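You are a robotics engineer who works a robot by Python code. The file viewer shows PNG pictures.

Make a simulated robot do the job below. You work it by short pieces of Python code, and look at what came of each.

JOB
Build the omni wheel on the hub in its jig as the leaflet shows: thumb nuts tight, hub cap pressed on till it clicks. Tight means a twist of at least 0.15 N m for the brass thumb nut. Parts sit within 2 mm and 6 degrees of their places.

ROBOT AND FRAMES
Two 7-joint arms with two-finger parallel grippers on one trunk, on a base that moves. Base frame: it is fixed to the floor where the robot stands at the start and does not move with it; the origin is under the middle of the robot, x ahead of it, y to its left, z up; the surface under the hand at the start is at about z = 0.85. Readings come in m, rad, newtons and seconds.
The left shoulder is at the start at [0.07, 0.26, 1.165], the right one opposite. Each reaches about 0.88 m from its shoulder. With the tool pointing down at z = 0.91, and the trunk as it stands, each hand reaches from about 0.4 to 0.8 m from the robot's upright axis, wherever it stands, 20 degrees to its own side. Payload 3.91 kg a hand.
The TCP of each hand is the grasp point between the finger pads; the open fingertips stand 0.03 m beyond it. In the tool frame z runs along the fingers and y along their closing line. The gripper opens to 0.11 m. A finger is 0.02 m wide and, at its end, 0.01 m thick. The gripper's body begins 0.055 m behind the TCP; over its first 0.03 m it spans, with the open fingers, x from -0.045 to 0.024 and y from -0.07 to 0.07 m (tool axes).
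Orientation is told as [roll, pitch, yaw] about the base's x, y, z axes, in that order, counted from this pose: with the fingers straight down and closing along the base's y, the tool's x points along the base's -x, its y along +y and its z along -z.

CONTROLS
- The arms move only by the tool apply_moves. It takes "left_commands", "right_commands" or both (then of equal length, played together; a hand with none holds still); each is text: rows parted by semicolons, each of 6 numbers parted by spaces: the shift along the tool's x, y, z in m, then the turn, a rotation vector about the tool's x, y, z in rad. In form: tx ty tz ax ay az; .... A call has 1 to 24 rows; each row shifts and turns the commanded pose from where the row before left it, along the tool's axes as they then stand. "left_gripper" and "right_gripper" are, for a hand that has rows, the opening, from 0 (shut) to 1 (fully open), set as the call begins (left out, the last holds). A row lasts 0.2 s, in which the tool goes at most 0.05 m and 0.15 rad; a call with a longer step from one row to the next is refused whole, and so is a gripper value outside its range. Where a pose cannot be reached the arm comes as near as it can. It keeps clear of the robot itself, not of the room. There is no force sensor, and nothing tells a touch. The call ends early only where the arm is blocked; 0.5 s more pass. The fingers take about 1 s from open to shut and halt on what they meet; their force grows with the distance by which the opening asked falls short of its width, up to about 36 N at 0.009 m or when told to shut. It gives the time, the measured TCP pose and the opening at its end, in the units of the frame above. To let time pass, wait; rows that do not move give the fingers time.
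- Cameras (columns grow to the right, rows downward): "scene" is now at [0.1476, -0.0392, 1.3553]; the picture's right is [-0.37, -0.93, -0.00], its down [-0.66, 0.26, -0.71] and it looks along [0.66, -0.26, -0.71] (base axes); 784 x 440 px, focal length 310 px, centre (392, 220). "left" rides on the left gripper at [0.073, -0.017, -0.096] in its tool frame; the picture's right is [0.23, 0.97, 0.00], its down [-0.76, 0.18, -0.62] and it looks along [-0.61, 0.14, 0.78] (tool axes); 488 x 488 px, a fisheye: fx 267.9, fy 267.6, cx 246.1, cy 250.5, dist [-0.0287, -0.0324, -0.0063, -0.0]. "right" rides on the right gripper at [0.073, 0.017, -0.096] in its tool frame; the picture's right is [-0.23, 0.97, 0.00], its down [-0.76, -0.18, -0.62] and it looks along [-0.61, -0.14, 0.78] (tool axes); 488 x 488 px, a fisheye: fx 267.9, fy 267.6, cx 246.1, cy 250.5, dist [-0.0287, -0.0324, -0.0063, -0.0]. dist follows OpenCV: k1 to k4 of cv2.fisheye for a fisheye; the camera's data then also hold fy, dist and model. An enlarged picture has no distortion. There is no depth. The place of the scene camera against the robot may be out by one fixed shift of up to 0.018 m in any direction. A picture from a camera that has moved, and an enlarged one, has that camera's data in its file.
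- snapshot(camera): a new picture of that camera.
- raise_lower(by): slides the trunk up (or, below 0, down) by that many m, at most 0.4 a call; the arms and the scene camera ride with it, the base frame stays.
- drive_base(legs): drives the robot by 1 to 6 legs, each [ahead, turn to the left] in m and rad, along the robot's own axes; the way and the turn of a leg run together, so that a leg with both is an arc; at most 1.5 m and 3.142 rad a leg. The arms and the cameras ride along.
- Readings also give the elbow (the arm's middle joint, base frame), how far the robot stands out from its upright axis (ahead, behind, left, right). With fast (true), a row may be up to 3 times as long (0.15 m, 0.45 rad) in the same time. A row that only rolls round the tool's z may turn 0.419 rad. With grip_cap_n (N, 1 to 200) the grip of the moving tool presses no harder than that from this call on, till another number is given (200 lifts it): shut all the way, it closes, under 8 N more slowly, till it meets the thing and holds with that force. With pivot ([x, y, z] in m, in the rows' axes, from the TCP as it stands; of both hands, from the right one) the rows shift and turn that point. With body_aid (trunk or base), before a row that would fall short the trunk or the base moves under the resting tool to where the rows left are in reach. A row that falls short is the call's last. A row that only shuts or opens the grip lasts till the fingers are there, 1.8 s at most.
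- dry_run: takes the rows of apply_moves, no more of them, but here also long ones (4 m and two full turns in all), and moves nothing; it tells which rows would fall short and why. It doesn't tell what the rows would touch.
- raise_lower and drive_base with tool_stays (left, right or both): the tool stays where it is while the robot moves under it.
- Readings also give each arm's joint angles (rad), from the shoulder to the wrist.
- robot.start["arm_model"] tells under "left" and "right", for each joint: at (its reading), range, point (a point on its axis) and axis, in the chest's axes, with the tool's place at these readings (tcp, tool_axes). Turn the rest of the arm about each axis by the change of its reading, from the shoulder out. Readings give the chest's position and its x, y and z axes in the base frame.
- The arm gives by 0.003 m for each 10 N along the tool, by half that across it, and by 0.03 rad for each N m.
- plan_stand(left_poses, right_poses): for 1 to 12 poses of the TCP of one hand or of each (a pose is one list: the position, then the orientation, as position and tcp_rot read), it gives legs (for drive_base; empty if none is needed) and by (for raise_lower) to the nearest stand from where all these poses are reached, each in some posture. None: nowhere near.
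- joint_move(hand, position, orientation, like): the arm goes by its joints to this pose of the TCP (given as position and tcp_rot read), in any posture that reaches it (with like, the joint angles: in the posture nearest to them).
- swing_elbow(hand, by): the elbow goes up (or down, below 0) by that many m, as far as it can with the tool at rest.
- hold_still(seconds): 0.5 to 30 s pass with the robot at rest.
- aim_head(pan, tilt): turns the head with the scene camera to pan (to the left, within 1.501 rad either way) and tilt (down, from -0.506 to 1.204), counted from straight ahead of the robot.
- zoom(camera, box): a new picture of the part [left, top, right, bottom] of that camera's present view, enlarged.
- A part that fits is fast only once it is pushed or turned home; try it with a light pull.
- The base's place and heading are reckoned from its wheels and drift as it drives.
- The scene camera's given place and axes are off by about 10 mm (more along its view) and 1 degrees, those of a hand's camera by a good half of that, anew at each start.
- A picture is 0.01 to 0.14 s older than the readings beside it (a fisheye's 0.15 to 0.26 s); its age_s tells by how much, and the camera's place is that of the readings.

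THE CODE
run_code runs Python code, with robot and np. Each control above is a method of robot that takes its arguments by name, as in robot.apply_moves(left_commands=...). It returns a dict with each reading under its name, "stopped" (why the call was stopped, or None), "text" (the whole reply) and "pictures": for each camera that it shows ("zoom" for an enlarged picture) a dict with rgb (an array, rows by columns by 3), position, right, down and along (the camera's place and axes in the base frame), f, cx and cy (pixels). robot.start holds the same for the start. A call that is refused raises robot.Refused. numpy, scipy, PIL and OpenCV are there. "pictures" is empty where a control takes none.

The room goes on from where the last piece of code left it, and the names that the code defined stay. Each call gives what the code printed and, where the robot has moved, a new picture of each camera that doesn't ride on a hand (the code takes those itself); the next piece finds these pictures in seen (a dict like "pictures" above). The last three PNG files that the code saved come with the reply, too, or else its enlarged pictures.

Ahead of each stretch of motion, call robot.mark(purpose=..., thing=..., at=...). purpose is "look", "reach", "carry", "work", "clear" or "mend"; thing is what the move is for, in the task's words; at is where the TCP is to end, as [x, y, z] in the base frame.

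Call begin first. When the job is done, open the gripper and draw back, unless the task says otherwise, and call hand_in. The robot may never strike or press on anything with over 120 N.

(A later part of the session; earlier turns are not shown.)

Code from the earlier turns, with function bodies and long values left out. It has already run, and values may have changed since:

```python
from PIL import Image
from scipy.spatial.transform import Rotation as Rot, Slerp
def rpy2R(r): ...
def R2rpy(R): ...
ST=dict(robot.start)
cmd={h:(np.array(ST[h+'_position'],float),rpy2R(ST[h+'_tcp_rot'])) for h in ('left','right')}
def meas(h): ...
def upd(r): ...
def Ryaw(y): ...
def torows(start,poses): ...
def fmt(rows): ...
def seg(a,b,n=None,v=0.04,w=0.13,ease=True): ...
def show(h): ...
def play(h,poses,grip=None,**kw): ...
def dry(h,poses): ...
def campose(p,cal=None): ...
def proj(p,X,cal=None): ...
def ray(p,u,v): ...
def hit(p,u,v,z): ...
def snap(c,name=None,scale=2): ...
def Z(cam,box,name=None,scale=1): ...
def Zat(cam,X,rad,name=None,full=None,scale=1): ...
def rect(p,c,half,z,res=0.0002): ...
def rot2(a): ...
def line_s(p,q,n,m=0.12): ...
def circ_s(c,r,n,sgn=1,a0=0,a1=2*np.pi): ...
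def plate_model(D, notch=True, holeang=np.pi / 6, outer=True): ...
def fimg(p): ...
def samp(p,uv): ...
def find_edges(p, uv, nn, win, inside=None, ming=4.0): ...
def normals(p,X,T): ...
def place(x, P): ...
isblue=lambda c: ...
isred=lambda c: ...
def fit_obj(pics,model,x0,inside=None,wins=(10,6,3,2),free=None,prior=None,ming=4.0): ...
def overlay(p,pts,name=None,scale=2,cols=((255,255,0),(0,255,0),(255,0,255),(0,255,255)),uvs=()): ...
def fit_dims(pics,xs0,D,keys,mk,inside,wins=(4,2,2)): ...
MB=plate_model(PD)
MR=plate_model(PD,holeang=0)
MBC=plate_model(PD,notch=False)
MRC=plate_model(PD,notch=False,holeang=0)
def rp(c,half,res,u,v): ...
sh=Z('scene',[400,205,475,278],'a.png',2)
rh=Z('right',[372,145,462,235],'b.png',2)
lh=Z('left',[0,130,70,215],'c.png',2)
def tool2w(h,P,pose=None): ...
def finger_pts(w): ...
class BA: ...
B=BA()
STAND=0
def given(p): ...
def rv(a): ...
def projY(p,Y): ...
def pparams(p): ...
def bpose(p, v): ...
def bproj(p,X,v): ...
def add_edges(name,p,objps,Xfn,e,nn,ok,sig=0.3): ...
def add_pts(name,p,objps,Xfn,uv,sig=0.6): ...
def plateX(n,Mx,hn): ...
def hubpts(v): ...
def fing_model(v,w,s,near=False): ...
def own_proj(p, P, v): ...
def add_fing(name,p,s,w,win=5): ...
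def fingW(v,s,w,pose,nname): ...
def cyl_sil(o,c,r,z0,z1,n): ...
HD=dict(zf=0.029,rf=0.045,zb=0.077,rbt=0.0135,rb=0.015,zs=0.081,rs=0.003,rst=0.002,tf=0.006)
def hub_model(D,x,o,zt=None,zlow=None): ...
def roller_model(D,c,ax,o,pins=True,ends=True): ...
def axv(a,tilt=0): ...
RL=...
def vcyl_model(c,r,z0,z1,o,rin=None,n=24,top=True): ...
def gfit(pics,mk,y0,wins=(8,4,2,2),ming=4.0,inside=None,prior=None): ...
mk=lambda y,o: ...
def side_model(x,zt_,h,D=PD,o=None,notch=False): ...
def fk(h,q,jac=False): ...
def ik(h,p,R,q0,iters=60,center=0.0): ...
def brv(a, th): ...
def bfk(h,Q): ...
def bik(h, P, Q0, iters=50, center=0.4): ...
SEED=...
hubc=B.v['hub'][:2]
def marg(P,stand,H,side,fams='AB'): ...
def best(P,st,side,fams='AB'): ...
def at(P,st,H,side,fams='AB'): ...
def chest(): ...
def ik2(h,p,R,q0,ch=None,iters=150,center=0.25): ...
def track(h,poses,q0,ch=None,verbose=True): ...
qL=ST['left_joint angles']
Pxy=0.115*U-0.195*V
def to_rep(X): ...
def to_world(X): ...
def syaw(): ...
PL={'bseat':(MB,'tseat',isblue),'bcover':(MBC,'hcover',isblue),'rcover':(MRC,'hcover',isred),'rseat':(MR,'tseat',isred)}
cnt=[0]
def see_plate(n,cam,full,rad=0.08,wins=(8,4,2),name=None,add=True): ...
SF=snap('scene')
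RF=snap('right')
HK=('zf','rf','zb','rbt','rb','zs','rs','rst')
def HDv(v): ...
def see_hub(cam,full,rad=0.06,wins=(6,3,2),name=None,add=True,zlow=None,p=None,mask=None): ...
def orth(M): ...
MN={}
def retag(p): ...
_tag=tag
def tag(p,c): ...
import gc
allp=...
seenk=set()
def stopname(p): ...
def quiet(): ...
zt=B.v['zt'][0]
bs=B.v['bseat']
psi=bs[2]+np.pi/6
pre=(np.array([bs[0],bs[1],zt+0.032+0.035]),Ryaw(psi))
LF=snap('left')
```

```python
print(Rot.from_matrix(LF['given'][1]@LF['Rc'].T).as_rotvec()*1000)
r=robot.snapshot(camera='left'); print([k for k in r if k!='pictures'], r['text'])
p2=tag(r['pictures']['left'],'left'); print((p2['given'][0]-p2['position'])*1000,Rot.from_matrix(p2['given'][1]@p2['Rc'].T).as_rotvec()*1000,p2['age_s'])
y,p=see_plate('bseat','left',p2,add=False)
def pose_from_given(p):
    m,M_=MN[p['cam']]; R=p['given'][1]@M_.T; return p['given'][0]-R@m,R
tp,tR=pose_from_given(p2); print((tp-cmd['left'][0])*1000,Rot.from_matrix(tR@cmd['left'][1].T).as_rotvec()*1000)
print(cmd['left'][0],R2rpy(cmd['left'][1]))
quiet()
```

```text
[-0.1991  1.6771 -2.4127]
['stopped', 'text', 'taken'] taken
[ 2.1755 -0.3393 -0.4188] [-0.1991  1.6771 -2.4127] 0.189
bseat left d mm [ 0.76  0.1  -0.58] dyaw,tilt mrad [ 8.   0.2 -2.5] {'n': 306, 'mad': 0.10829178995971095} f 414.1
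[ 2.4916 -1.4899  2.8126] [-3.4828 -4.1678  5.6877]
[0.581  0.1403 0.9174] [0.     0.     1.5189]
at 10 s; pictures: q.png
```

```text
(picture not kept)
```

```python
NS=np.array([.0007]*3+[.0015,.0015,.004])
for n in B.v:
    if n.startswith('n_') and 'scene' not in n: B.pri[n]=(np.zeros(6),NS)
def stopname(p):
    if 'nn' in p: return p['nn']
    n='n_%s_%.1f'%(p['cam'],p['clock'])
    if n not in B.v: B.add(n,np.zeros(6),NS if p['cam']!='scene' else [.0007]*3+[.001]*3)
    return n
SF=snap('scene'); see_plate('rseat','scene',SF); see_plate('bcover','scene',SF)
B.solve(10); B.pr('cal_left','zt','fing','bseat','n_left_10.1')
y,p=see_plate('bseat','left',LF,add=False)
def rel_move(h,seen_tcp,want):
    # the hand is believed at seen_tcp (in the frame in which things were just measured); give the commanded pose that brings it to want
    (p,R),(q,Q)=seen_tcp,want; c,C=cmd[h]; return c+(q-p),Q@R.T@C
want=(np.r_[y[:2],y[2]-0.010+0.0025+0.03],Rot.from_rotvec([y[4],y[5],0]).as_matrix()@Ryaw(y[3]+np.pi/6))
g=rel_move('left',meas('left'),want); print(g[0]-cmd['left'][0],R2rpy(g[1]))
r=play('left',seg(cmd['left'],g,n=3))
LF=snap('left'); y,p=see_plate('bseat','left',LF,name='a.png')
tp,tR=meas('left'); print('plate top in tool',(y[:3]-tp)@tR*1000)
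pz=Zat('scene',[bs[0],bs[1],0.87],0.08,'b.png')
```

```text
rseat scene d mm [-0.76  0.78  1.2 ] dyaw,tilt mrad [0.1 0.2 0.7] {'n': 313, 'mad': 0.16994500718769387} f 2897.8
bcover scene d mm [-0.01  0.47  0.44] dyaw,tilt mrad [ 0.  -0.4 -0.2] {'n': 302, 'mad': 0.15921926631224087} f 2476.3
cal_left [-2.3879 -3.0186  5.3479 -2.0305 -0.2082  4.4578] +- [0.28 0.53 0.55 1.17 1.59 1.28]
zt [850.1603] +- [0.67]
fing [29.9916 10.1113 -0.0231  1.1093] +- [0.5  0.5  0.29 0.12]
bseat [581.2935 140.3959 995.5689] +- [0.52 0.41 1.  ]
n_left_10.1 [-0.3977 -0.1775  0.4515 -0.0535  1.0115 -6.5096] +- [0.51 0.51 0.37 1.24 1.24 1.86]
bseat left d mm [ 0.45  0.15 -0.37] dyaw,tilt mrad [ 6.4  0.3 -2.4] {'n': 301, 'mad': 0.11661672691862388} f 416.3
[ 0.0004  0.0014 -0.0383] [ 0.0036 -0.0034  1.5175]
left t=11.3 pos [0.5825 0.1411 0.8822] rpy [ 0.001 -0.01   1.524] err mm [ 1.054  -0.6116  3.1375] rot err [ 0.0065 -0.0029  0.0065] w 0.1102 q [1.36, 0.082, -2.201, 1.005, -0.915, 0.136, -2.149]
bseat left d mm [-0.03  0.25  1.12] dyaw,tilt mrad [-0.3  2.2 -0.2] {'n': 297, 'mad': 0.1195860550734497} f 330.6
plate top in tool [ 0.7167  1.1925 20.9169]
at 11 s; pictures: scene, a.png, b.png
```

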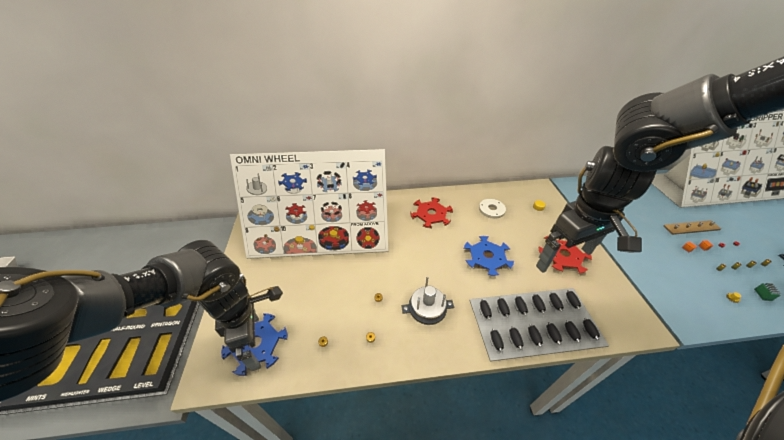

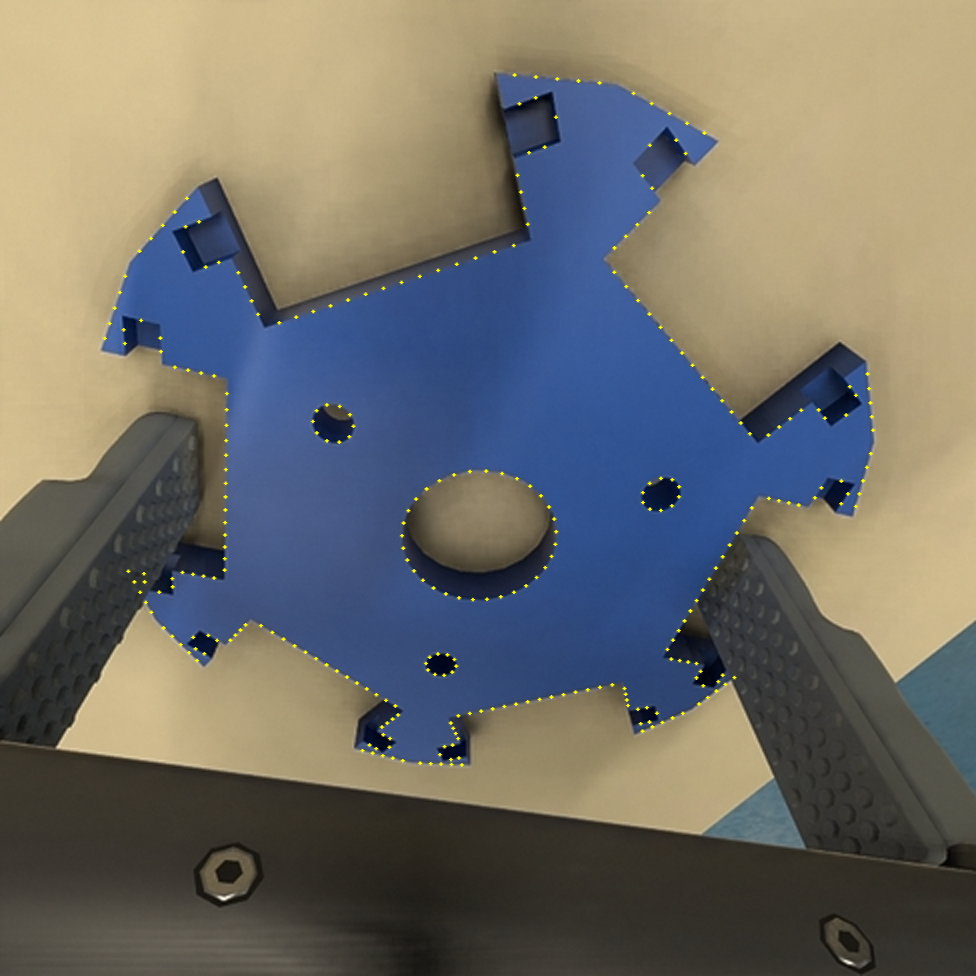

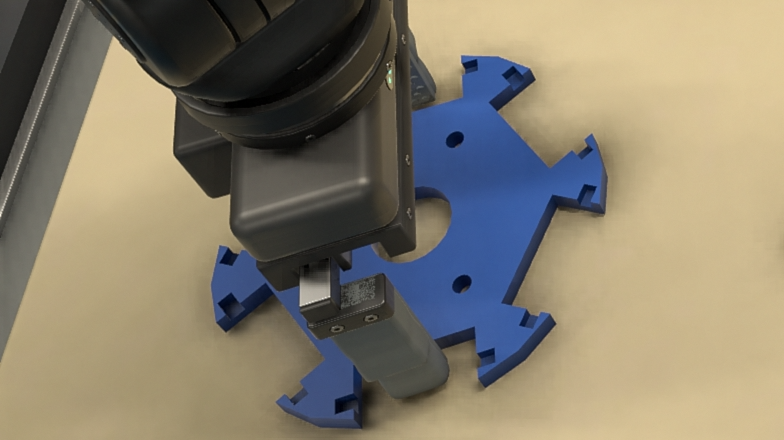

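```python
def grip(h,val,**kw):
    r=robot.apply_moves(**{h+'_commands':'0 0 0 0 0 0',h+'_gripper':float(val)},**kw); upd(r)
    if r['stopped']: print('STOPPED',r['stopped'])
    show(h); return r
grip('left',0)
def held_fit(h,Mx,ins,t0,full=None,name=None,rad=0.08,wins=(8,4,2)):
    # pose of a held plate in the tool frame; t0=(x,y,z of top centre in tool, yaw offset of the plate from the hand)
    F=full or snap(h); tp,tR=F['tcp']; c=tp+tR@np.array(t0[:3]); p=Zat(h,c,rad,full=F); e=R2rpy(tR)
    tilt=Rot.from_matrix(tR@Ryaw(e[2]).T).as_rotvec()
    y,obs,q=fit_obj([p],Mx,[*c,e[2]+t0[3],tilt[0],tilt[1]],ins,wins)
    Rp=place(y,np.zeros((1,3)))[1]; T=((y[:3]-tp)@tR,tR.T@Rp)
    print('held: pos in tool mm',np.round(T[0]*1000,2),'normal in tool',np.round(T[1][:,2],4),'yaw off %.4f'%(y[3]-e[2]),'world tilt',y[4:],q)
    if name: overlay(p,[place(y,Mx[0])[0]],name)
    return T,y,p
T,y,p=held_fit('left',MB,isblue,[0,0,0.021,-np.pi/6])
c,C=cmd['left']
robot.mark(purpose='carry',thing='blue seat plate',at=[hubc[0],hubc[1],0.911])
up=(c+[0,0,0.04],C); hi=(np.array([0.54,0.08,1.02]),C)
r=play('left',seg(cmd['left'],up,n=2)+seg(up,hi,n=4))
T,y,p=held_fit('left',MB,isblue,[0,0,0.021,-np.pi/6],name='a.png')
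```

```text
left t=12.3 pos [0.582  0.1415 0.882 ] rpy [ 0.001 -0.01   1.524] err mm [ 0.554  -0.2116  2.9375] rot err [ 0.0065 -0.0029  0.0065] w 0.0985 q [1.36, 0.084, -2.201, 1.009, -0.915, 0.133, -2.147]
held: pos in tool mm [ 0.89 -0.03 20.58] normal in tool [-0.0083 -0.0001 -1.    ] yaw off -0.5275 world tilt [0.0017 0.001 ] {'n': 277, 'mad': 0.12889029475253996}
left t=14.0 pos [0.5423 0.0816 1.0201] rpy [ 0.    -0.01   1.525] err mm [2.3 1.6 0.1] rot err [ 0.0064 -0.0039  0.0075] w 0.0985 q [1.609, 0.108, -2.023, 1.445, -1.138, 0.091, -1.84]
held: pos in tool mm [ 0.89 -0.04 20.59] normal in tool [-0.0084 -0.0002 -1.    ] yaw off -0.5276 world tilt [0.0016 0.0001] {'n': 282, 'mad': 0.15480580247784517}
at 14 s; pictures: scene, a.png
```

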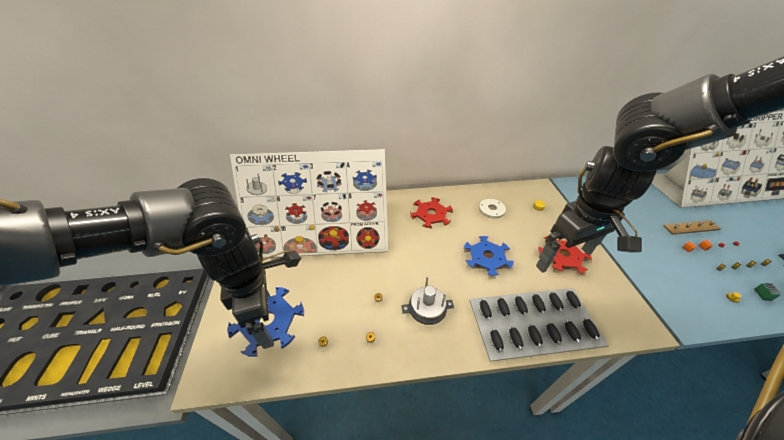

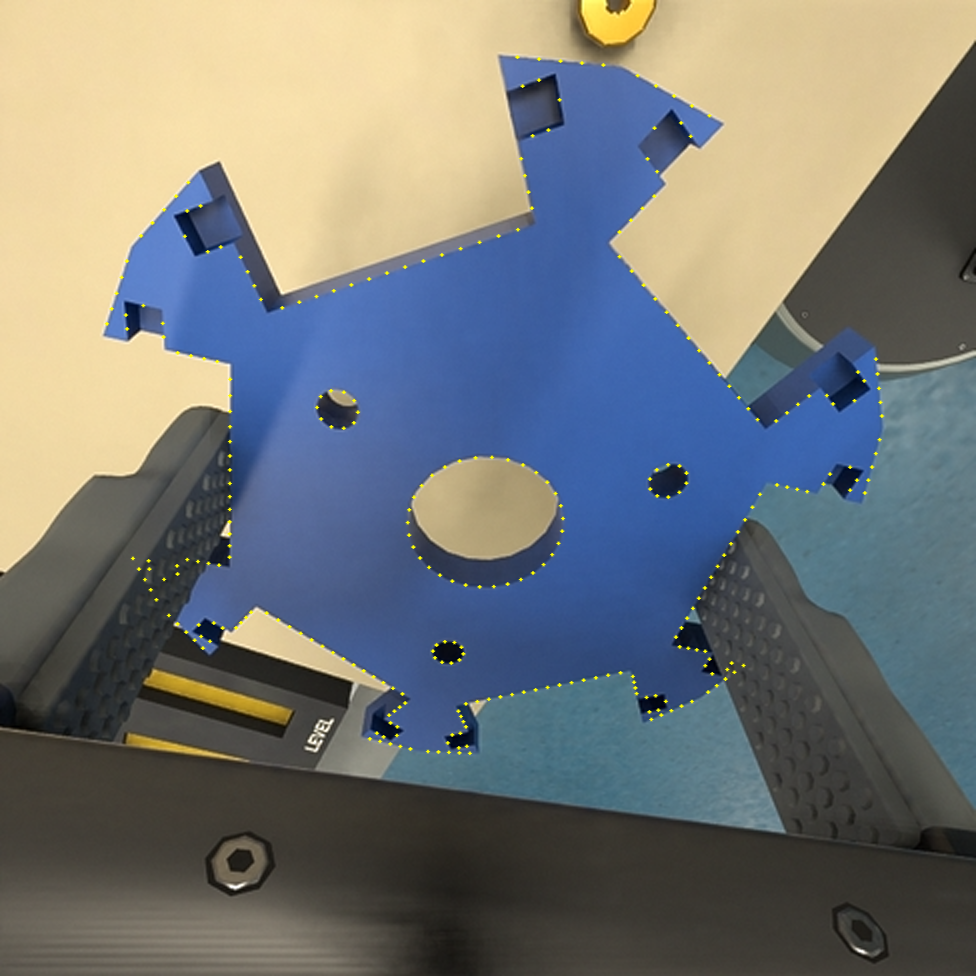

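```python
h1=-0.15
def toch(X,hd=h1,P=Pxy): return (np.array(X)-np.r_[P,0])@rot2(hd)
print('leaflet',hit(SF,388,251,0.85),hit(SF,246,258,0.85))
hub3=lambda z: np.r_[B.v['hub'][:2],z]
print('hub in chest',toch(hub3(0.95)),'rollers',toch(RL[:,:3])[:,:2].round(2).tolist())
ha=B.v['hub'][2]
ypick=ha+np.pi/2-h1
way=[(np.array([0.40,-0.36,1.05]),Ryaw(ypick))]
for k,i in enumerate([5,4,3,2,1,0]):
    phi=ha+np.pi/6+k*np.pi/3; yw=(phi-(ha+np.pi/2)+np.pi/2)%np.pi-np.pi/2+ypick
    s=hub3(0.92)+0.063*np.array([np.cos(phi),np.sin(phi),0])
    way+=[(toch(np.r_[RL[i,:2],0.90]),Ryaw(ypick)),(toch(s),Ryaw(yw))]
qR=ST['right_joint angles']; print(qR)
_=dry('right',way[:7])
q=np.array(SEED['B']); q[6]=0.5
for p,R in way:
    q,err,mg,el=ik2('right',p,R,q); print(p.round(2),round(R2rpy(R)[2],2),q.round(2),'%.4f'%err,mg.min().round(2),mg.argmin()+1,el.round(2))
quiet()
```

```text
leaflet [ 0.7294 -0.255   0.85  ] [0.8625 0.1468 0.85  ]
hub in chest [0.4593 0.0049 0.95  ] rollers [[0.3, -0.36], [0.31, -0.31], [0.31, -0.26], [0.32, -0.22], [0.33, -0.17], [0.33, -0.12], [0.38, -0.36], [0.39, -0.32], [0.39, -0.27], [0.4, -0.22], [0.4, -0.18], [0.41, -0.13]]
[-0.696, 2.222, 0.012, 1.979, -0.675, 0.175, 2.311]
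right hand would fall short: row 2, 3, 4, 5, 6, 7 (row 2: joint 1, 2 at its end (1 is at the shoulder); short by 0.241 m and 0.0 rad; another posture of the arm reaches the last pose; with body_aid the robot looks for a place from which the rows are in reach)
[ 0.4  -0.36  1.05] 1.45 [ 1.77  0.95 -2.16  2.18 -1.15 -0.14  1.29] 0.0000 0.31 5 [ 0.31 -0.55  1.41]
[ 0.33 -0.12  0.9 ] 1.45 [ 1.31  0.21 -2.15  2.01 -1.09 -0.5   1.87] 0.0000 0.38 5 [ 0.43 -0.31  1.27]
[0.52 0.03 0.92] 0.41 [ 1.33 -0.19 -1.98  1.01 -1.14 -0.02  2.41] 0.0000 0.21 2 [ 0.42 -0.16  1.28]
[ 0.33 -0.17  0.9 ] 1.45 [ 1.29  0.35 -2.15  2.08 -1.08 -0.55  1.79] 0.0000 0.38 5 [ 0.42 -0.37  1.26]
[0.47 0.07 0.92] 1.45 [ 1.33 -0.25 -2.    1.14 -1.14 -0.06  1.55] 0.0000 0.15 2 [ 0.42 -0.14  1.29]
[ 0.32 -0.22  0.9 ] 1.45 [ 1.26  0.51 -2.13  2.13 -1.08 -0.59  1.66] 0.0000 0.39 4 [ 0.39 -0.42  1.26]
[0.41 0.04 0.92] 2.5 [ 1.35 -0.18 -2.04  1.47 -1.13 -0.17  0.73] 0.0000 0.22 2 [ 0.43 -0.17  1.29]
[ 0.31 -0.26  0.9 ] 1.45 [ 1.23  0.68 -2.09  2.15 -1.06 -0.61  1.5 ] 0.0000 0.36 4 [ 0.36 -0.48  1.26]
[ 0.4  -0.02  0.92] 0.41 [ 1.32  0.   -1.97  1.65 -1.19 -0.29  2.81] 0.0000 0.19 7 [ 0.43 -0.23  1.28]
[ 0.31 -0.31  0.9 ] 1.45 [ 1.19  0.85 -2.03  2.15 -1.03 -0.61  1.31] 0.0000 0.36 4 [ 0.32 -0.53  1.27]
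[ 0.45 -0.06  0.92] 1.45 [ 1.4   0.07 -2.07  1.58 -1.06 -0.17  1.63] 0.0000 0.41 5 [ 0.44 -0.26  1.3 ]
[ 0.3  -0.36  0.9 ] 1.45 [ 1.13  1.01 -1.96  2.13 -1.   -0.58  1.11] 0.0000 0.38 4 [ 0.27 -0.57  1.28]
[ 0.51 -0.03  0.92] 2.5 [ 1.39 -0.02 -2.05  1.28 -1.07 -0.04  0.4 ] 0.0000 0.38 2 [ 0.44 -0.23  1.3 ]
at 14 s; pictures: scene, q.png
```

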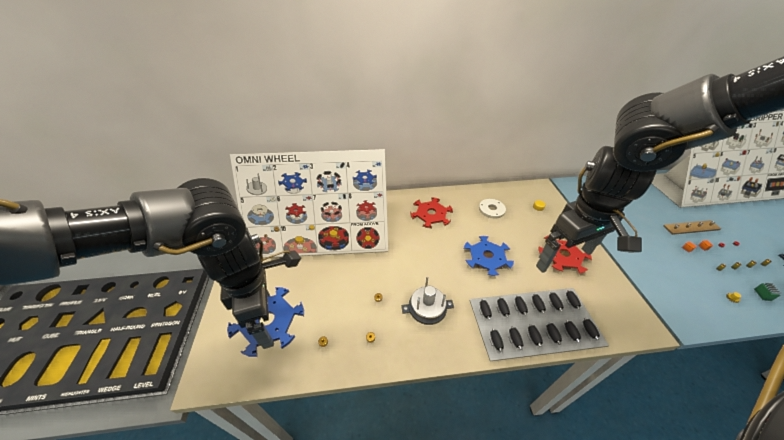

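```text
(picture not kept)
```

```python
tR_=way[0]; qB=ik2('right',tR_[0],tR_[1],np.r_[SEED['B'][:6],1.0])[0]
for s in np.linspace(0,1,6):
    p,R,J,pt=fk('right',np.array(qR)*(1-s)+qB*s,True); print((p+chest()[0]).round(2),R[:,2].round(2),(pt[3]+chest()[0]).round(2))
TB=T   # plate in the left tool frame
psiP=ha-np.pi/6+2*np.pi/3+0.5276   # hand yaw that puts the holes on the studs
print(np.degrees(psiP))
tl=(toch(hub3(1.02)),Ryaw(psiP-h1)@Rot.from_rotvec([0,-0.006,0]).as_matrix())
_=dry('left',[tl,(tl[0]-[0,0,0.11],tl[1])])
quiet()
```

```text
[ 0.4  -0.52  1.1 ] [ 0.  0. -1.] [ 0.24 -0.56  1.54]
[ 0.32 -0.58  1.09] [ 0.06  0.04 -1.  ] [ 0.13 -0.61  1.51]
[ 0.29 -0.53  1.03] [ 0.07  0.22 -0.97] [ 0.08 -0.64  1.42]
[ 0.31 -0.42  0.99] [ 0.01  0.36 -0.93] [ 0.13 -0.63  1.34]
[ 0.35 -0.35  1.  ] [-0.06  0.3  -0.95] [ 0.23 -0.6   1.33]
[ 0.4  -0.36  1.05] [ 0. -0. -1.] [ 0.31 -0.55  1.41]
104.9481920751099
every row is in reach
at 14 s; pictures: scene, q.png
```

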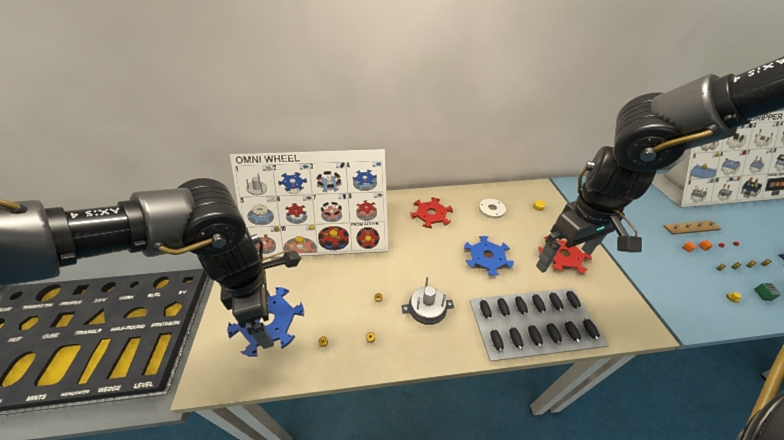

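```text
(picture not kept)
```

```python
c,C=cmd['left']; dy=(psiP-h1)-ST['left_tcp_rot'][2]
tl=(toch(hub3(1.02)),rot2(dy)@C)
robot.mark(purpose='carry',thing='blue seat plate',at=[hubc[0],hubc[1],0.911])
r=play('left',seg(cmd['left'],tl))
robot.mark(purpose='reach',thing='rollers',at=[float(x) for x in tR_[0]])
r=robot.joint_move(hand='right',position=[float(x) for x in tR_[0]],orientation=[0,0,float(ypick)],like=[float(x) for x in qB]); upd(r); print(r['stopped'])
cmd['right']=tR_; show('right'); print(r['text'])
```

```text
left t=15.6 pos [0.4601 0.0038 1.0193] rpy [-0.004 -0.005  1.977] err mm [ 0.7834 -1.0933 -0.7   ] rot err [ 0.0045 -0.0064  0.0028] w 0.0985 q [1.538, -0.017, -1.888, 1.609, -1.26, -0.047, -1.11]
None
right t=20.9 pos [ 0.4002 -0.3596  1.0494] rpy [-0.001 -0.002  1.452] err mm [ 0.2  0.4 -0.6] rot err [ 0.0019 -0.0012 -0.0021] w 0.1098 q [1.761, 0.963, -2.103, 2.19, -1.199, -0.124, 1.295]
clock: 20.9
left_position: [0.4597, 0.0043, 1.0198]
left_tcp_rot: [-0.004, -0.005, 1.977]
left_grip_width: 0.0985
left_joint angles: [1.564, -0.017, -1.897, 1.628, -1.251, -0.028, -1.093]
left_elbow: [0.447, 0.223, 1.362]
right_position: [0.4002, -0.3596, 1.0494]
right_tcp_rot: [-0.001, -0.002, 1.452]
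right_grip_width: 0.1098
right_joint angles: [1.761, 0.963, -2.103, 2.19, -1.199, -0.124, 1.295]
right_elbow: [0.3079, -0.5568, 1.4058]
trunk travel left (down, up): [-0.89, 0.05]
robot x, y, heading: [-0.0009, -0.0014, -0.003]
stands out: [0.529, 0.284, 0.323, 0.632]
chest position: [0.0002, -0.0015, 1.3762]
chest axes: [[1.0, 0.0, -0.0002], [0.0, 1.0, 0.0003], [0.0002, -0.0003, 1.0]]
head pan, tilt: [-0.38, 0.784]
at 21 s; pictures: scene
```

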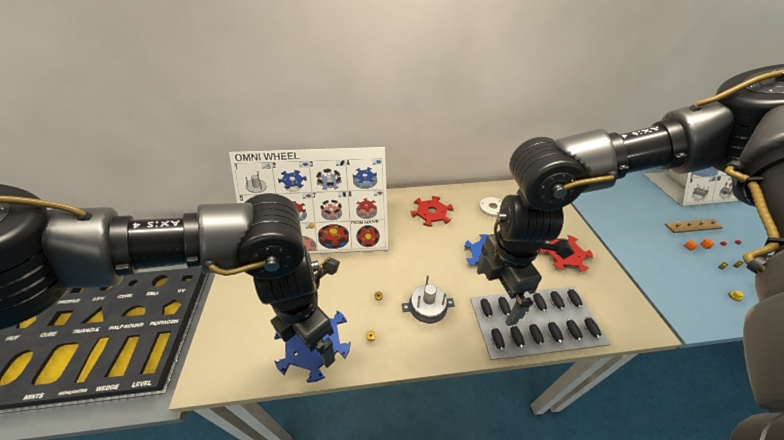

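```python
RF=snap('right','b.png'); SF=snap('scene')
see_hub('right',RF,name='a.png'); see_hub('scene',SF); see_plate('rseat','scene',SF)
see_plate('bcover','right',RF,name='c.png')
B.solve(10); B.pr('cal_right','zt','hub','hubd','fing','n_right_20.9')
```

```text
hub right d mm/mrad [ 1.76  1.2  -2.35  1.82] {'n': 104, 'mad': 0.59} f 1209.0
hub scene d mm/mrad [ 0.25 -0.09  0.14 -0.17] {'n': 182, 'mad': 0.26} f 2779.5
rseat scene d mm [-0.7   0.43  1.38] dyaw,tilt mrad [-0.1  0.5  0.8] {'n': 313, 'mad': 0.16808042956782404} f 2897.8
bcover right d mm [0.96 0.54 2.2 ] dyaw,tilt mrad [ 0.6 -1.2 -4.3] {'n': 300, 'mad': 0.13292695652885178} f 277.1
cal_right [-7.3067  3.6126 -1.1336  7.8449 -0.467   5.6527] +- [0.24 0.48 0.49 0.99 1.39 1.15]
zt [850.3236] +- [0.63]
hub [ 514.7285 -282.0739 -267.076 ] +- [0.4  0.35 1.08]
hubd [28.999  43.6    77.5144 13.3997 14.9334 81.433   2.934   1.9477] +- [0.24 0.04 0.25 0.05 0.03 0.25 0.02 0.04]
fing [29.9887 10.0484 -0.0129  1.0988] +- [0.5  0.44 0.28 0.12]
n_right_20.9 [-0.3338 -0.4151  0.3031  2.1124  3.226  -1.8377] +- [0.42 0.43 0.35 1.1  1.11 1.65]
at 21 s; pictures: b.png, a.png, c.png
```

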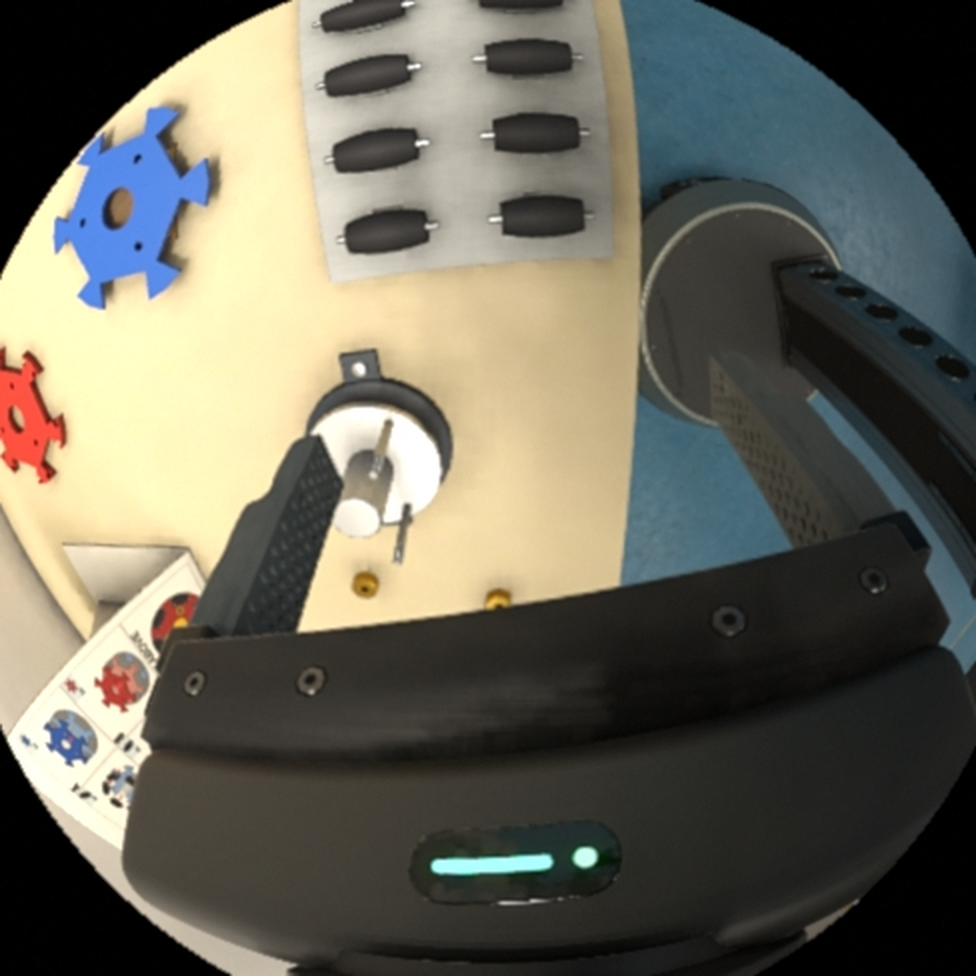

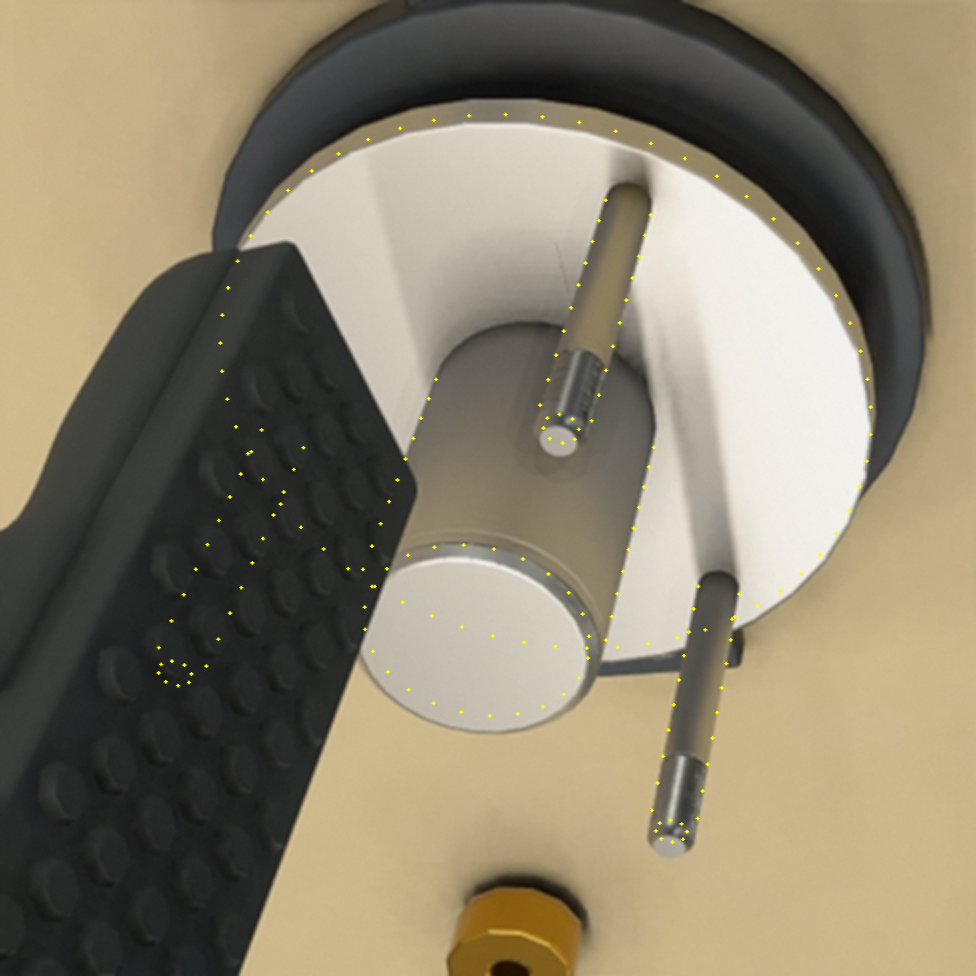

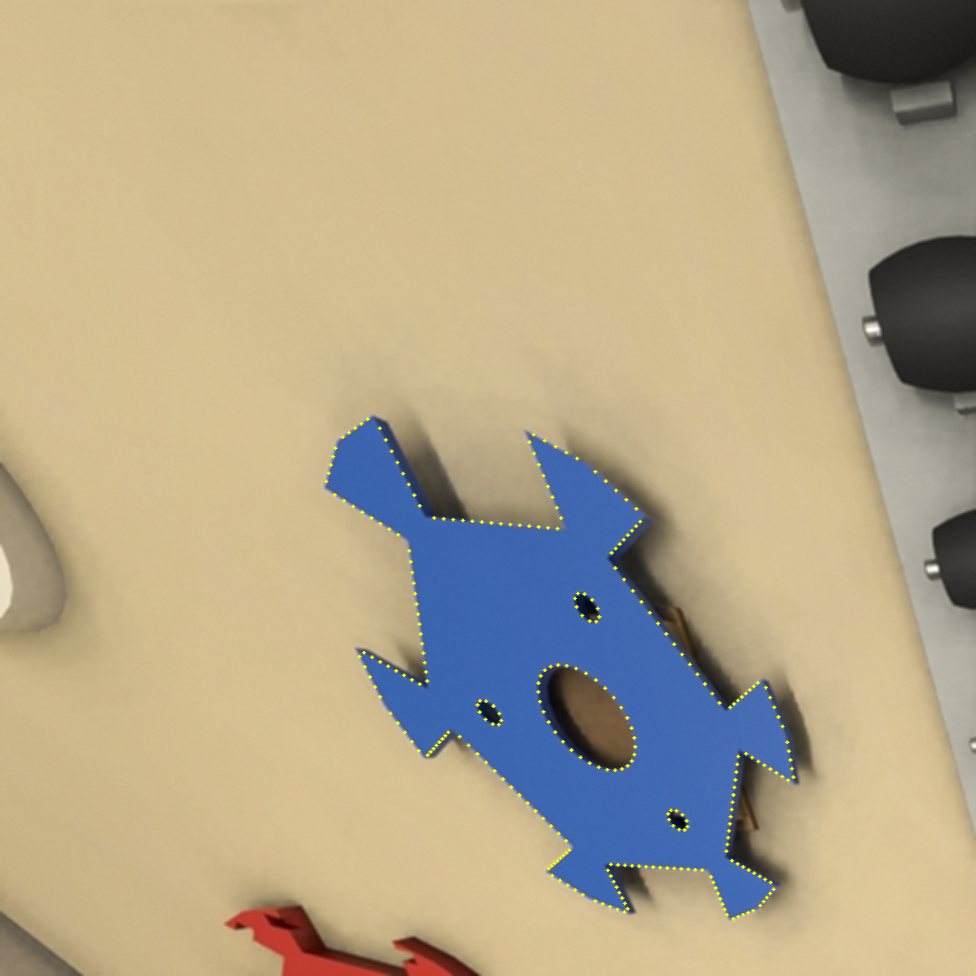

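```python
for k in [k for k in B.blocks if k.startswith('hub_right') and int(k.split('_')[-1])>12]: print('drop',k); B.blocks.pop(k)
def campose(p,cal=None):
    pparams(p); return bpose(p,B.v)
def proj(p,X,cal=None):
    o,Rc=campose(p); return projY(p,(np.atleast_2d(X)-o)@Rc)
def own_proj(p,P,v):
    m,M_=MN[p['cam']]; c=v['cal_'+p['cam']]; return projY(p,((np.atleast_2d(P)-m)@M_-c[:3])@rv(c[3:]))
def tcp_of(p):
    pparams(p); n=B.v[p['nn']]; s=B.v['stand%d'%p['stand']]; Rs=rot2(s[2])
    return Rs@(p['tcp'][0]+n[:3])+[s[0],s[1],0],Rs@rv(n[3:])@p['tcp'][1]
def meas_rep(h): return np.array(ST[h+'_position'],float),rpy2R(ST[h+'_tcp_rot'])
def meas(h):
    p,R=meas_rep(h); return to_world(p)[0],rot2(syaw())@R
def _tag(p,c):
    p=dict(p); p['cam']=c; p['clock']=ST['clock']
    if c!='scene': p['tcp']=meas_rep(c); p['w']=ST[c+'_grip_width']
    return p
def chest(): return to_world(ST['chest position'])[0],rot2(syaw())@np.array(ST['chest axes']).T
def mark(purpose,thing,at): robot.mark(purpose=purpose,thing=thing,at=[round(float(x),4) for x in to_rep(at)[0]])
# occluders: ('box',centre,R,half) ('cyl',centre,axis,r,halflen)
def occluded(o,X,occ,eps=0.0015):
    D=X-o; L=np.linalg.norm(D,axis=1); D=D/L[:,None]; out=np.zeros(len(X),bool)
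    for c in occ:
        if c[0]=='box':
            oo=(o-c[1])@c[2]; dd=D@c[2]; dd[np.abs(dd)<1e-9]=1e-9; t1=(-np.array(c[3])-oo)/dd; t2=(np.array(c[3])-oo)/dd
            lo=np.minimum(t1,t2).max(1); hi=np.maximum(t1,t2).min(1)
        else:
            ax=np.array(c[2],float); oo=o-c[1]; oa=oo@ax; da=D@ax; da[np.abs(da)<1e-9]=1e-9; op=oo-oa*ax; dp=D-da[:,None]*ax
            a=(dp*dp).sum(1)+1e-12; b=dp@op; disc=b*b-a*(op@op-c[3]**2); sq=np.sqrt(np.maximum(disc,0))
            t1=(-c[4]-oa)/da; t2=(c[4]-oa)/da
            lo=np.maximum((-b-sq)/a,np.minimum(t1,t2)); hi=np.minimum((-b+sq)/a,np.maximum(t1,t2)); hi[disc<=0]=-1
        out|=(hi>lo)&(hi>0)&(lo<L-eps)
    return out
def hand_occ(pose,w):
    p,R=pose; L=[('box',p+R@[-0.01,0,-0.085],R,[0.036,0.072,0.032])]
    for s in(1,-1):
        L.append(('box',p+R@[0,s*(w/2+0.0055),-0.012],R,[0.011,0.006,0.043])); L.append(('box',p+R@[0,s*(w/2+0.009),-0.022],R,[0.011,0.009,0.034]))
    return L
EZ=np.array([0,0,1.])
def hub_occ():
    x=B.v['hub']; z=B.v['zt'][0]; D=HDv(B.v)
    L=[('cyl',np.array([x[0],x[1],z+(D['zb']-0.002)/2]),EZ,0.0143,(D['zb']-0.002)/2)]
    for k in range(3):
        a=x[2]+k*2*np.pi/3; L.append(('cyl',np.array([x[0]+0.036*np.cos(a),x[1]+0.036*np.sin(a),z+(D['zs']-0.002)/2]),EZ,0.0024,(D['zs']-0.002)/2))
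    return L
def plate_occ(c,R,t):   # c top centre
    L=[]; cc=c-R[:,2]*t/2
    for k in range(3):
        L.append(('box',cc,R@rot2(k*np.pi/3),[0.0502,0.029,t/2+0.0003]))
    for k in range(6):
        Rk=R@rot2(k*np.pi/3+np.pi/6); L.append(('box',cc+Rk@[0.063,0,0],Rk,[0.0115,0.016,t/2+0.0003]))
    return L
def measure(p,X,T,win,inside=None,occ=(),ming=3.0):
    o,Rc=campose(p); uv,nn=normals(p,X,T); e,ok=find_edges(p,uv,nn,win,inside,ming)
    ok&=((X-o)@Rc[:,2]>0.02)
    if len(occ): ok&=~occluded(o,X,occ)
    return e,nn,ok
def localize(items,wins=(1.5,0.8,0.4,0.3),sig=None,par=None,verbose=True):
    # items: (picture, fn(o)->X,T, inside, occluders); wins in mm at the thing
    p0=items[0][0]; pparams(p0); par=par or p0['nn']; sg=B.pri[par][1] if sig is None else np.array(sig); m=B.pri[par][0]
    for w in wins:
        obs=[]
        for p,fn,ins,occ in items:
            o=campose(p)[0]; X,T=fn(o); oc=list(occ)+(hand_occ(tcp_of(p),p['w']) if p['cam']!='scene' else [])
            k=p['f']/np.median((X-o)@campose(p)[1][:,2])/1000; e,nn,ok=measure(p,X,T,max(1.5,w*k),ins,oc); obs.append((p,X,e,nn,ok,k))
        def res(y):
            v=dict(B.v); v[par]=y
            return np.concatenate([((bproj(p,X[ok],v)-e[ok])*nn[ok]).sum(1)/max(0.4,w*k/4) for p,X,e,nn,ok,k in obs])
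        y=B.v[par].copy()
        for it in range(8):
            r=res(y); J=np.array([(res(y+1e-6*d)-r)/1e-6 for d in np.eye(len(y))]).T; wt=1/(1+r*r)/max(1,len(r)/60)
            H=J.T@(J*wt[:,None])+np.diag(1/sg**2); y=y-np.linalg.solve(H,J.T@(wt*r)+(y-m)/sg**2)
        B.v[par]=y
    mads=[round(float(1.48*np.median(np.abs(((bproj(p,X[ok],B.v)-e[ok])*nn[ok]).sum(1)))),2) if ok.any() else None for p,X,e,nn,ok,k in obs]
    if verbose: print('localize',par,np.round(y*1000,2),'sd',np.round(np.sqrt(np.diag(np.linalg.inv(H)))*1000,2),'n',[int(o_[4].sum()) for o_ in obs],'mad',mads)
    return obs
def draw_obs(obs,name,scale=2):
    ims=[overlay(p,[X[ok]],scale=scale) for p,X,e,nn,ok,k in obs]; H=max(i.shape[0] for i in ims)
    Image.fromarray(np.hstack([np.pad(i,((0,H-i.shape[0]),(0,0),(0,0))) for i in ims])).save(name)
def hubfn(zlow=None): return lambda o: hub_model(HDv(B.v),B.v['hub'],o,B.v['zt'][0],zlow)
def platefn(n):
    Mx,hn,ins=PL[n]; return lambda o:(plateX(n,Mx,hn)(B.v),Mx[1]@rot2(B.v[n][2]).T)
def add_hub(ob,zlow=None):
    p,X,e,nn,ok,k=ob; o=campose(p)[0]; cnt[0]+=1
    add_edges(f'hub_{p["cam"]}_{cnt[0]}',p,['hub','hubd','zt'],lambda v:hub_model(HDv(v),v['hub'],o,v['zt'][0],zlow)[0],e,nn,ok,sig=0.5)
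def add_plate(ob,n):
    p,X,e,nn,ok,k=ob; Mx,hn,ins=PL[n]; cnt[0]+=1
    add_edges(f'{n}_{p["cam"]}_{cnt[0]}',p,[n,'zt','scale',hn],plateX(n,Mx,hn),e,nn,ok)
B.solve(5)
ph=Zat('right',hub3(0.90),0.06,full=RF); pb=Zat('right',np.r_[B.v['bcover'][:2],0.867],0.08,full=RF)
ob=localize([(ph,hubfn(),None,hub_occ()),(pb,platefn('bcover'),isblue,[])]); draw_obs(ob,'a.png')
add_hub(ob[0]); B.solve(10,True); B.pr('cal_right','zt','hub','hubd','fing','n_right_20.9')
```

```text
drop hub_right_15
localize n_right_20.9 [-0.62 -0.38 -0.81  0.25  1.92 -0.05] sd [0.16 0.22 0.15 0.8  0.93 0.46] n [118, 299] mad [0.23, 0.18]
{'bseat_scene0': (314, 0.19), 'bseat_left1': (314, 0.12), 'bcover_scene0': (301, 0.17), 'bcover_right1': (302, 0.2), 'rcover_scene0': (289, 0.18), 'rcover_right1': (180, 0.13), 'rseat_scene0': (312, 0.19), 'fing_right-1': (28, 1.14), 'fing_right1': (28, 0.22), 'fing_left-1': (28, 0.27), 'fing_left1': (22, 0.38), 'fing_scene': (28, 0.15), 'bseat_scene_1': (314, 0.15), 'bcover_scene_2': (302, 0.18), 'rseat_scene_3': (313, 0.19), 'bseat_left_4': (314, 0.11), 'bcover_right_5': (302, 0.16), 'hub_scene_6': (175, 0.5), 'hub_right_7': (169, 0.39), 'hub_left_8': (185, 0.57), 'hub_scene_9': (180, 0.29), 'hub_right_10': (167, 0.36), 'bseat_left_11': (306, 0.13), 'rseat_scene_12': (313, 0.18), 'bcover_scene_13': (302, 0.16), 'bseat_left_14': (297, 0.14), 'hub_scene_16': (182, 0.24), 'rseat_scene_17': (313, 0.18), 'bcover_right_18': (300, 0.17), 'hub_right_19': (118, 0.22)}
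cal_right [-7.2079  3.8416 -1.1381  8.9595 -0.945   5.0857] +- [0.24 0.47 0.49 0.97 1.38 1.15]
zt [850.6546] +- [0.63]
hub [ 514.691  -281.9707 -266.2358] +- [0.4  0.35 1.07]
hubd [29.1765 43.5837 77.672  13.3824 14.9419 81.5521  2.9313  1.9505] +- [0.24 0.04 0.24 0.04 0.04 0.24 0.02 0.04]
fing [29.9916 10.1338 -0.0278  1.1372] +- [0.5  0.44 0.28 0.12]
n_right_20.9 [-0.5141 -0.3641 -0.8382  0.3217  2.0743 -0.0686] +- [0.42 0.42 0.33 1.06 1.08 1.63]
at 21 s; pictures: a.png
```

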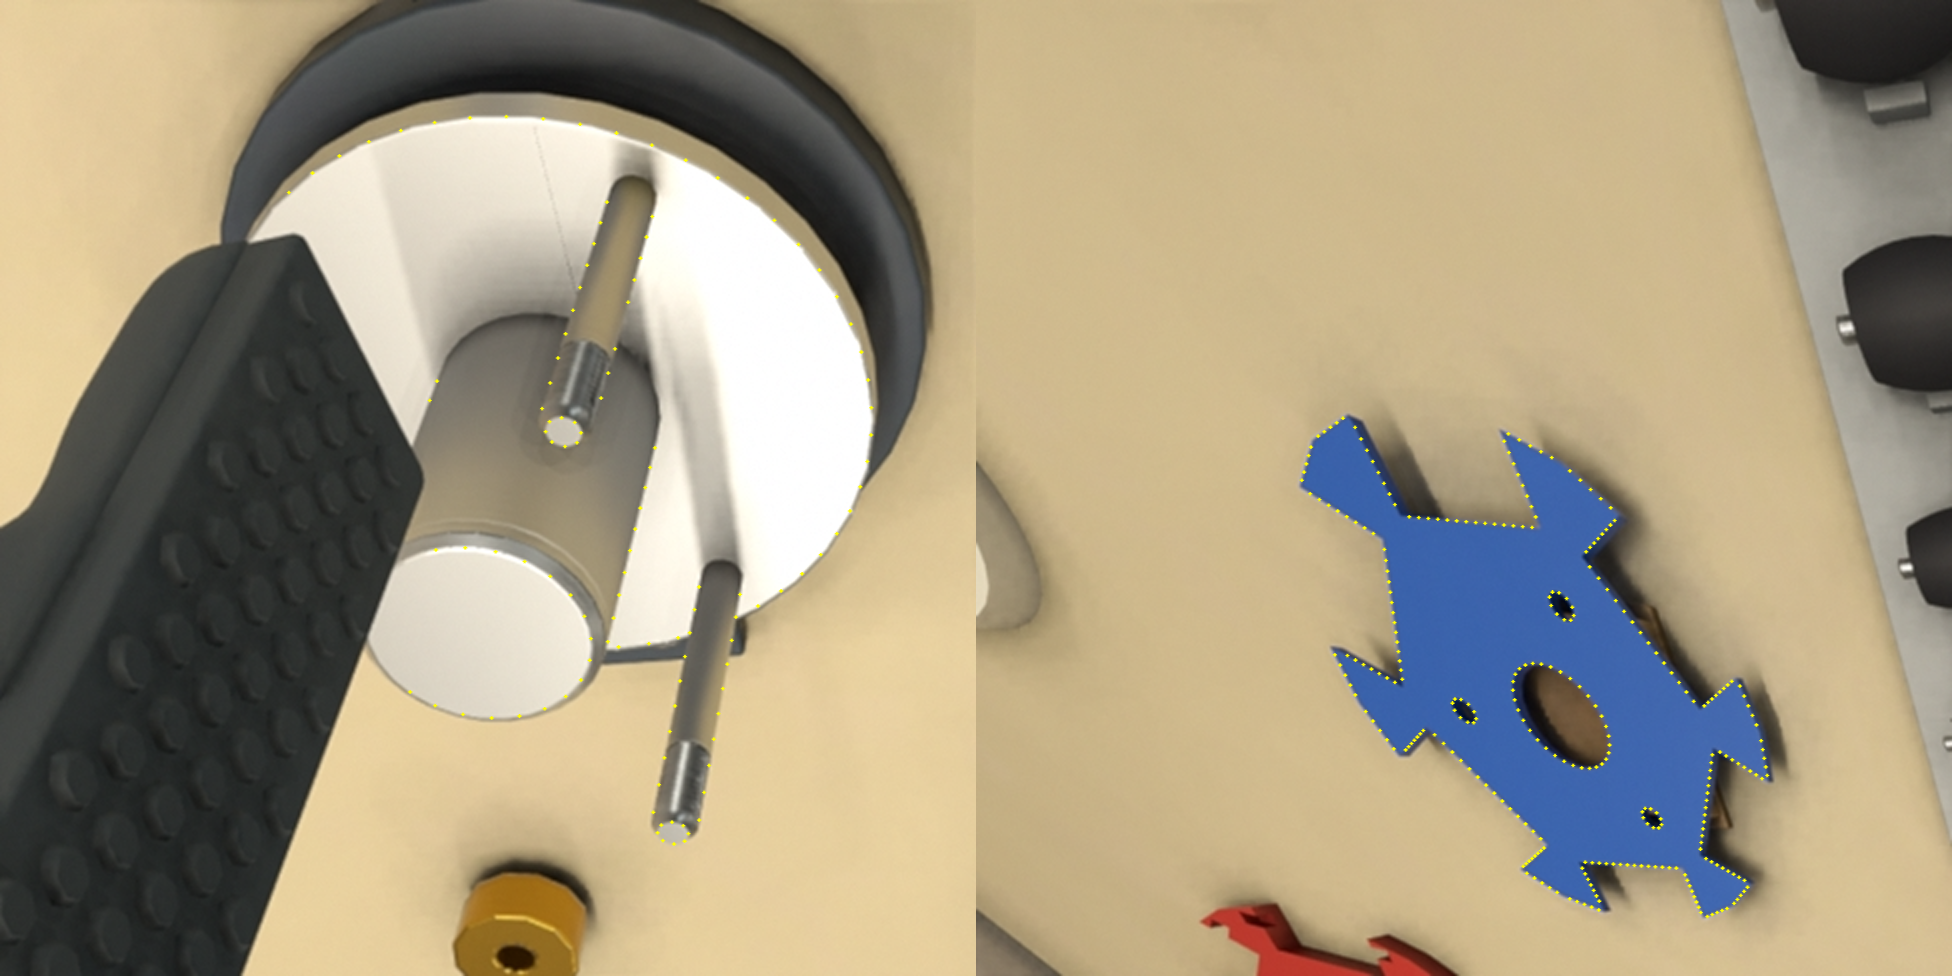

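```python
def drive(legs,**kw):
    global STAND
    ch0=chest(); loc={h:(ch0[1].T@(cmd[h][0]-ch0[0]*[1,1,0]),ch0[1].T@cmd[h][1]) for h in cmd}
    b0=np.array(ST['robot x, y, heading'])
    r=robot.drive_base(legs=legs,**kw); upd(r); print(r['text'])
    prev=B.v['stand%d'%STAND].copy(); STAND+=1; B.add('stand%d'%STAND,prev,[0.02,0.02,0.04])
    global CMDLOC; CMDLOC=loc; recmd(); return r
def recmd():
    ch=chest()
    for h in cmd: cmd[h]=(ch[0]*[1,1,0]+ch[1]@CMDLOC[h][0],ch[1]@CMDLOC[h][1])
mark('carry','blue seat plate',hub3(0.911))
r=drive([[0,-1.2955],[0.2253,0],[0,1.1485]])
for h in cmd: show(h)
```

```text
clock: 28.7
left_position: [0.5037, -0.3135, 1.0193]
left_tcp_rot: [-0.002, -0.004, 1.756]
left_grip_width: 0.0985
left_joint angles: [1.562, -0.017, -1.897, 1.625, -1.25, -0.024, -1.096]
left_elbow: [0.544, -0.0982, 1.3636]
right_position: [0.3662, -0.6566, 1.0492]
right_tcp_rot: [0.002, -0.003, 1.24]
right_grip_width: 0.1098
right_joint angles: [1.758, 0.965, -2.1, 2.187, -1.199, -0.122, 1.281]
right_elbow: [0.2344, -0.8271, 1.4047]
trunk travel left (down, up): [-0.885, 0.055]
robot x, y, heading: [0.0565, -0.2172, -0.221]
stands out: [0.529, 0.284, 0.323, 0.633]
chest position: [0.0542, -0.2177, 1.3751]
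chest axes: [[0.9758, -0.2187, -0.0001], [0.2187, 0.9758, 0.0008], [-0.0001, -0.0008, 1.0]]
head pan, tilt: [-0.38, 0.784]
left t=28.7 pos [ 0.5037 -0.3135  1.0193] rpy [-0.002 -0.004  1.756] err mm [ 0.3299 -1.1569 -0.7494] rot err [ 0.0012 -0.0052  0.0023] w 0.0985 q [1.562, -0.017, -1.897, 1.625, -1.25, -0.024, -1.096]
right t=28.7 pos [ 0.3662 -0.6566  1.0492] rpy [ 0.002 -0.003  1.24 ] err mm [ 0.5202 -1.1526 -0.661 ] rot err [0.003  0.0011 0.0064] w 0.1098 q [1.758, 0.965, -2.1, 2.187, -1.199, -0.122, 1.281]
at 29 s; pictures: scene
```

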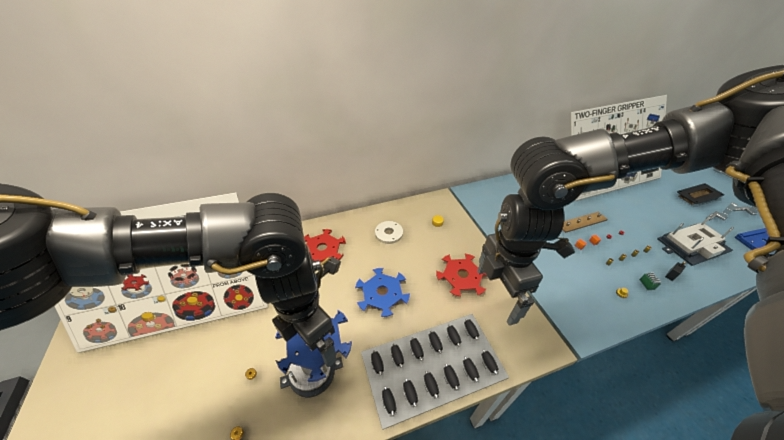

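```python
def see_plate(n,cam,full,rad=0.08,wins=(8,4,2),name=None):
    Mx,hn,ins=PL[n]; x=B.v[n]; c=np.array([x[0],x[1],B.v['zt'][0]+B.v[hn][0]])
    p=Zat(cam,c,rad,full=full)
    y,obs,q=fit_obj([p],Mx,[*c,x[2],0,0],ins,wins)
    print(n,cam,'d mm',np.round((y[:3]-c)*1000,2),'dyaw,tilt mrad',np.round(np.r_[y[3]-x[2],y[4:]]*1000,1),q,'f',p['f'])
    if name: overlay(p,[place(y,Mx[0])[0]],name)
    return y,p
def pc(n): return np.r_[B.v[n][:2],B.v['zt'][0]+B.v[PL[n][1]][0]]
SF=snap('scene')
_=overlay(SF,[platefn(n)(None)[0][::3] for n in('bcover','rcover','rseat')],'a.png')
```

```text
at 29 s; pictures: a.png
```

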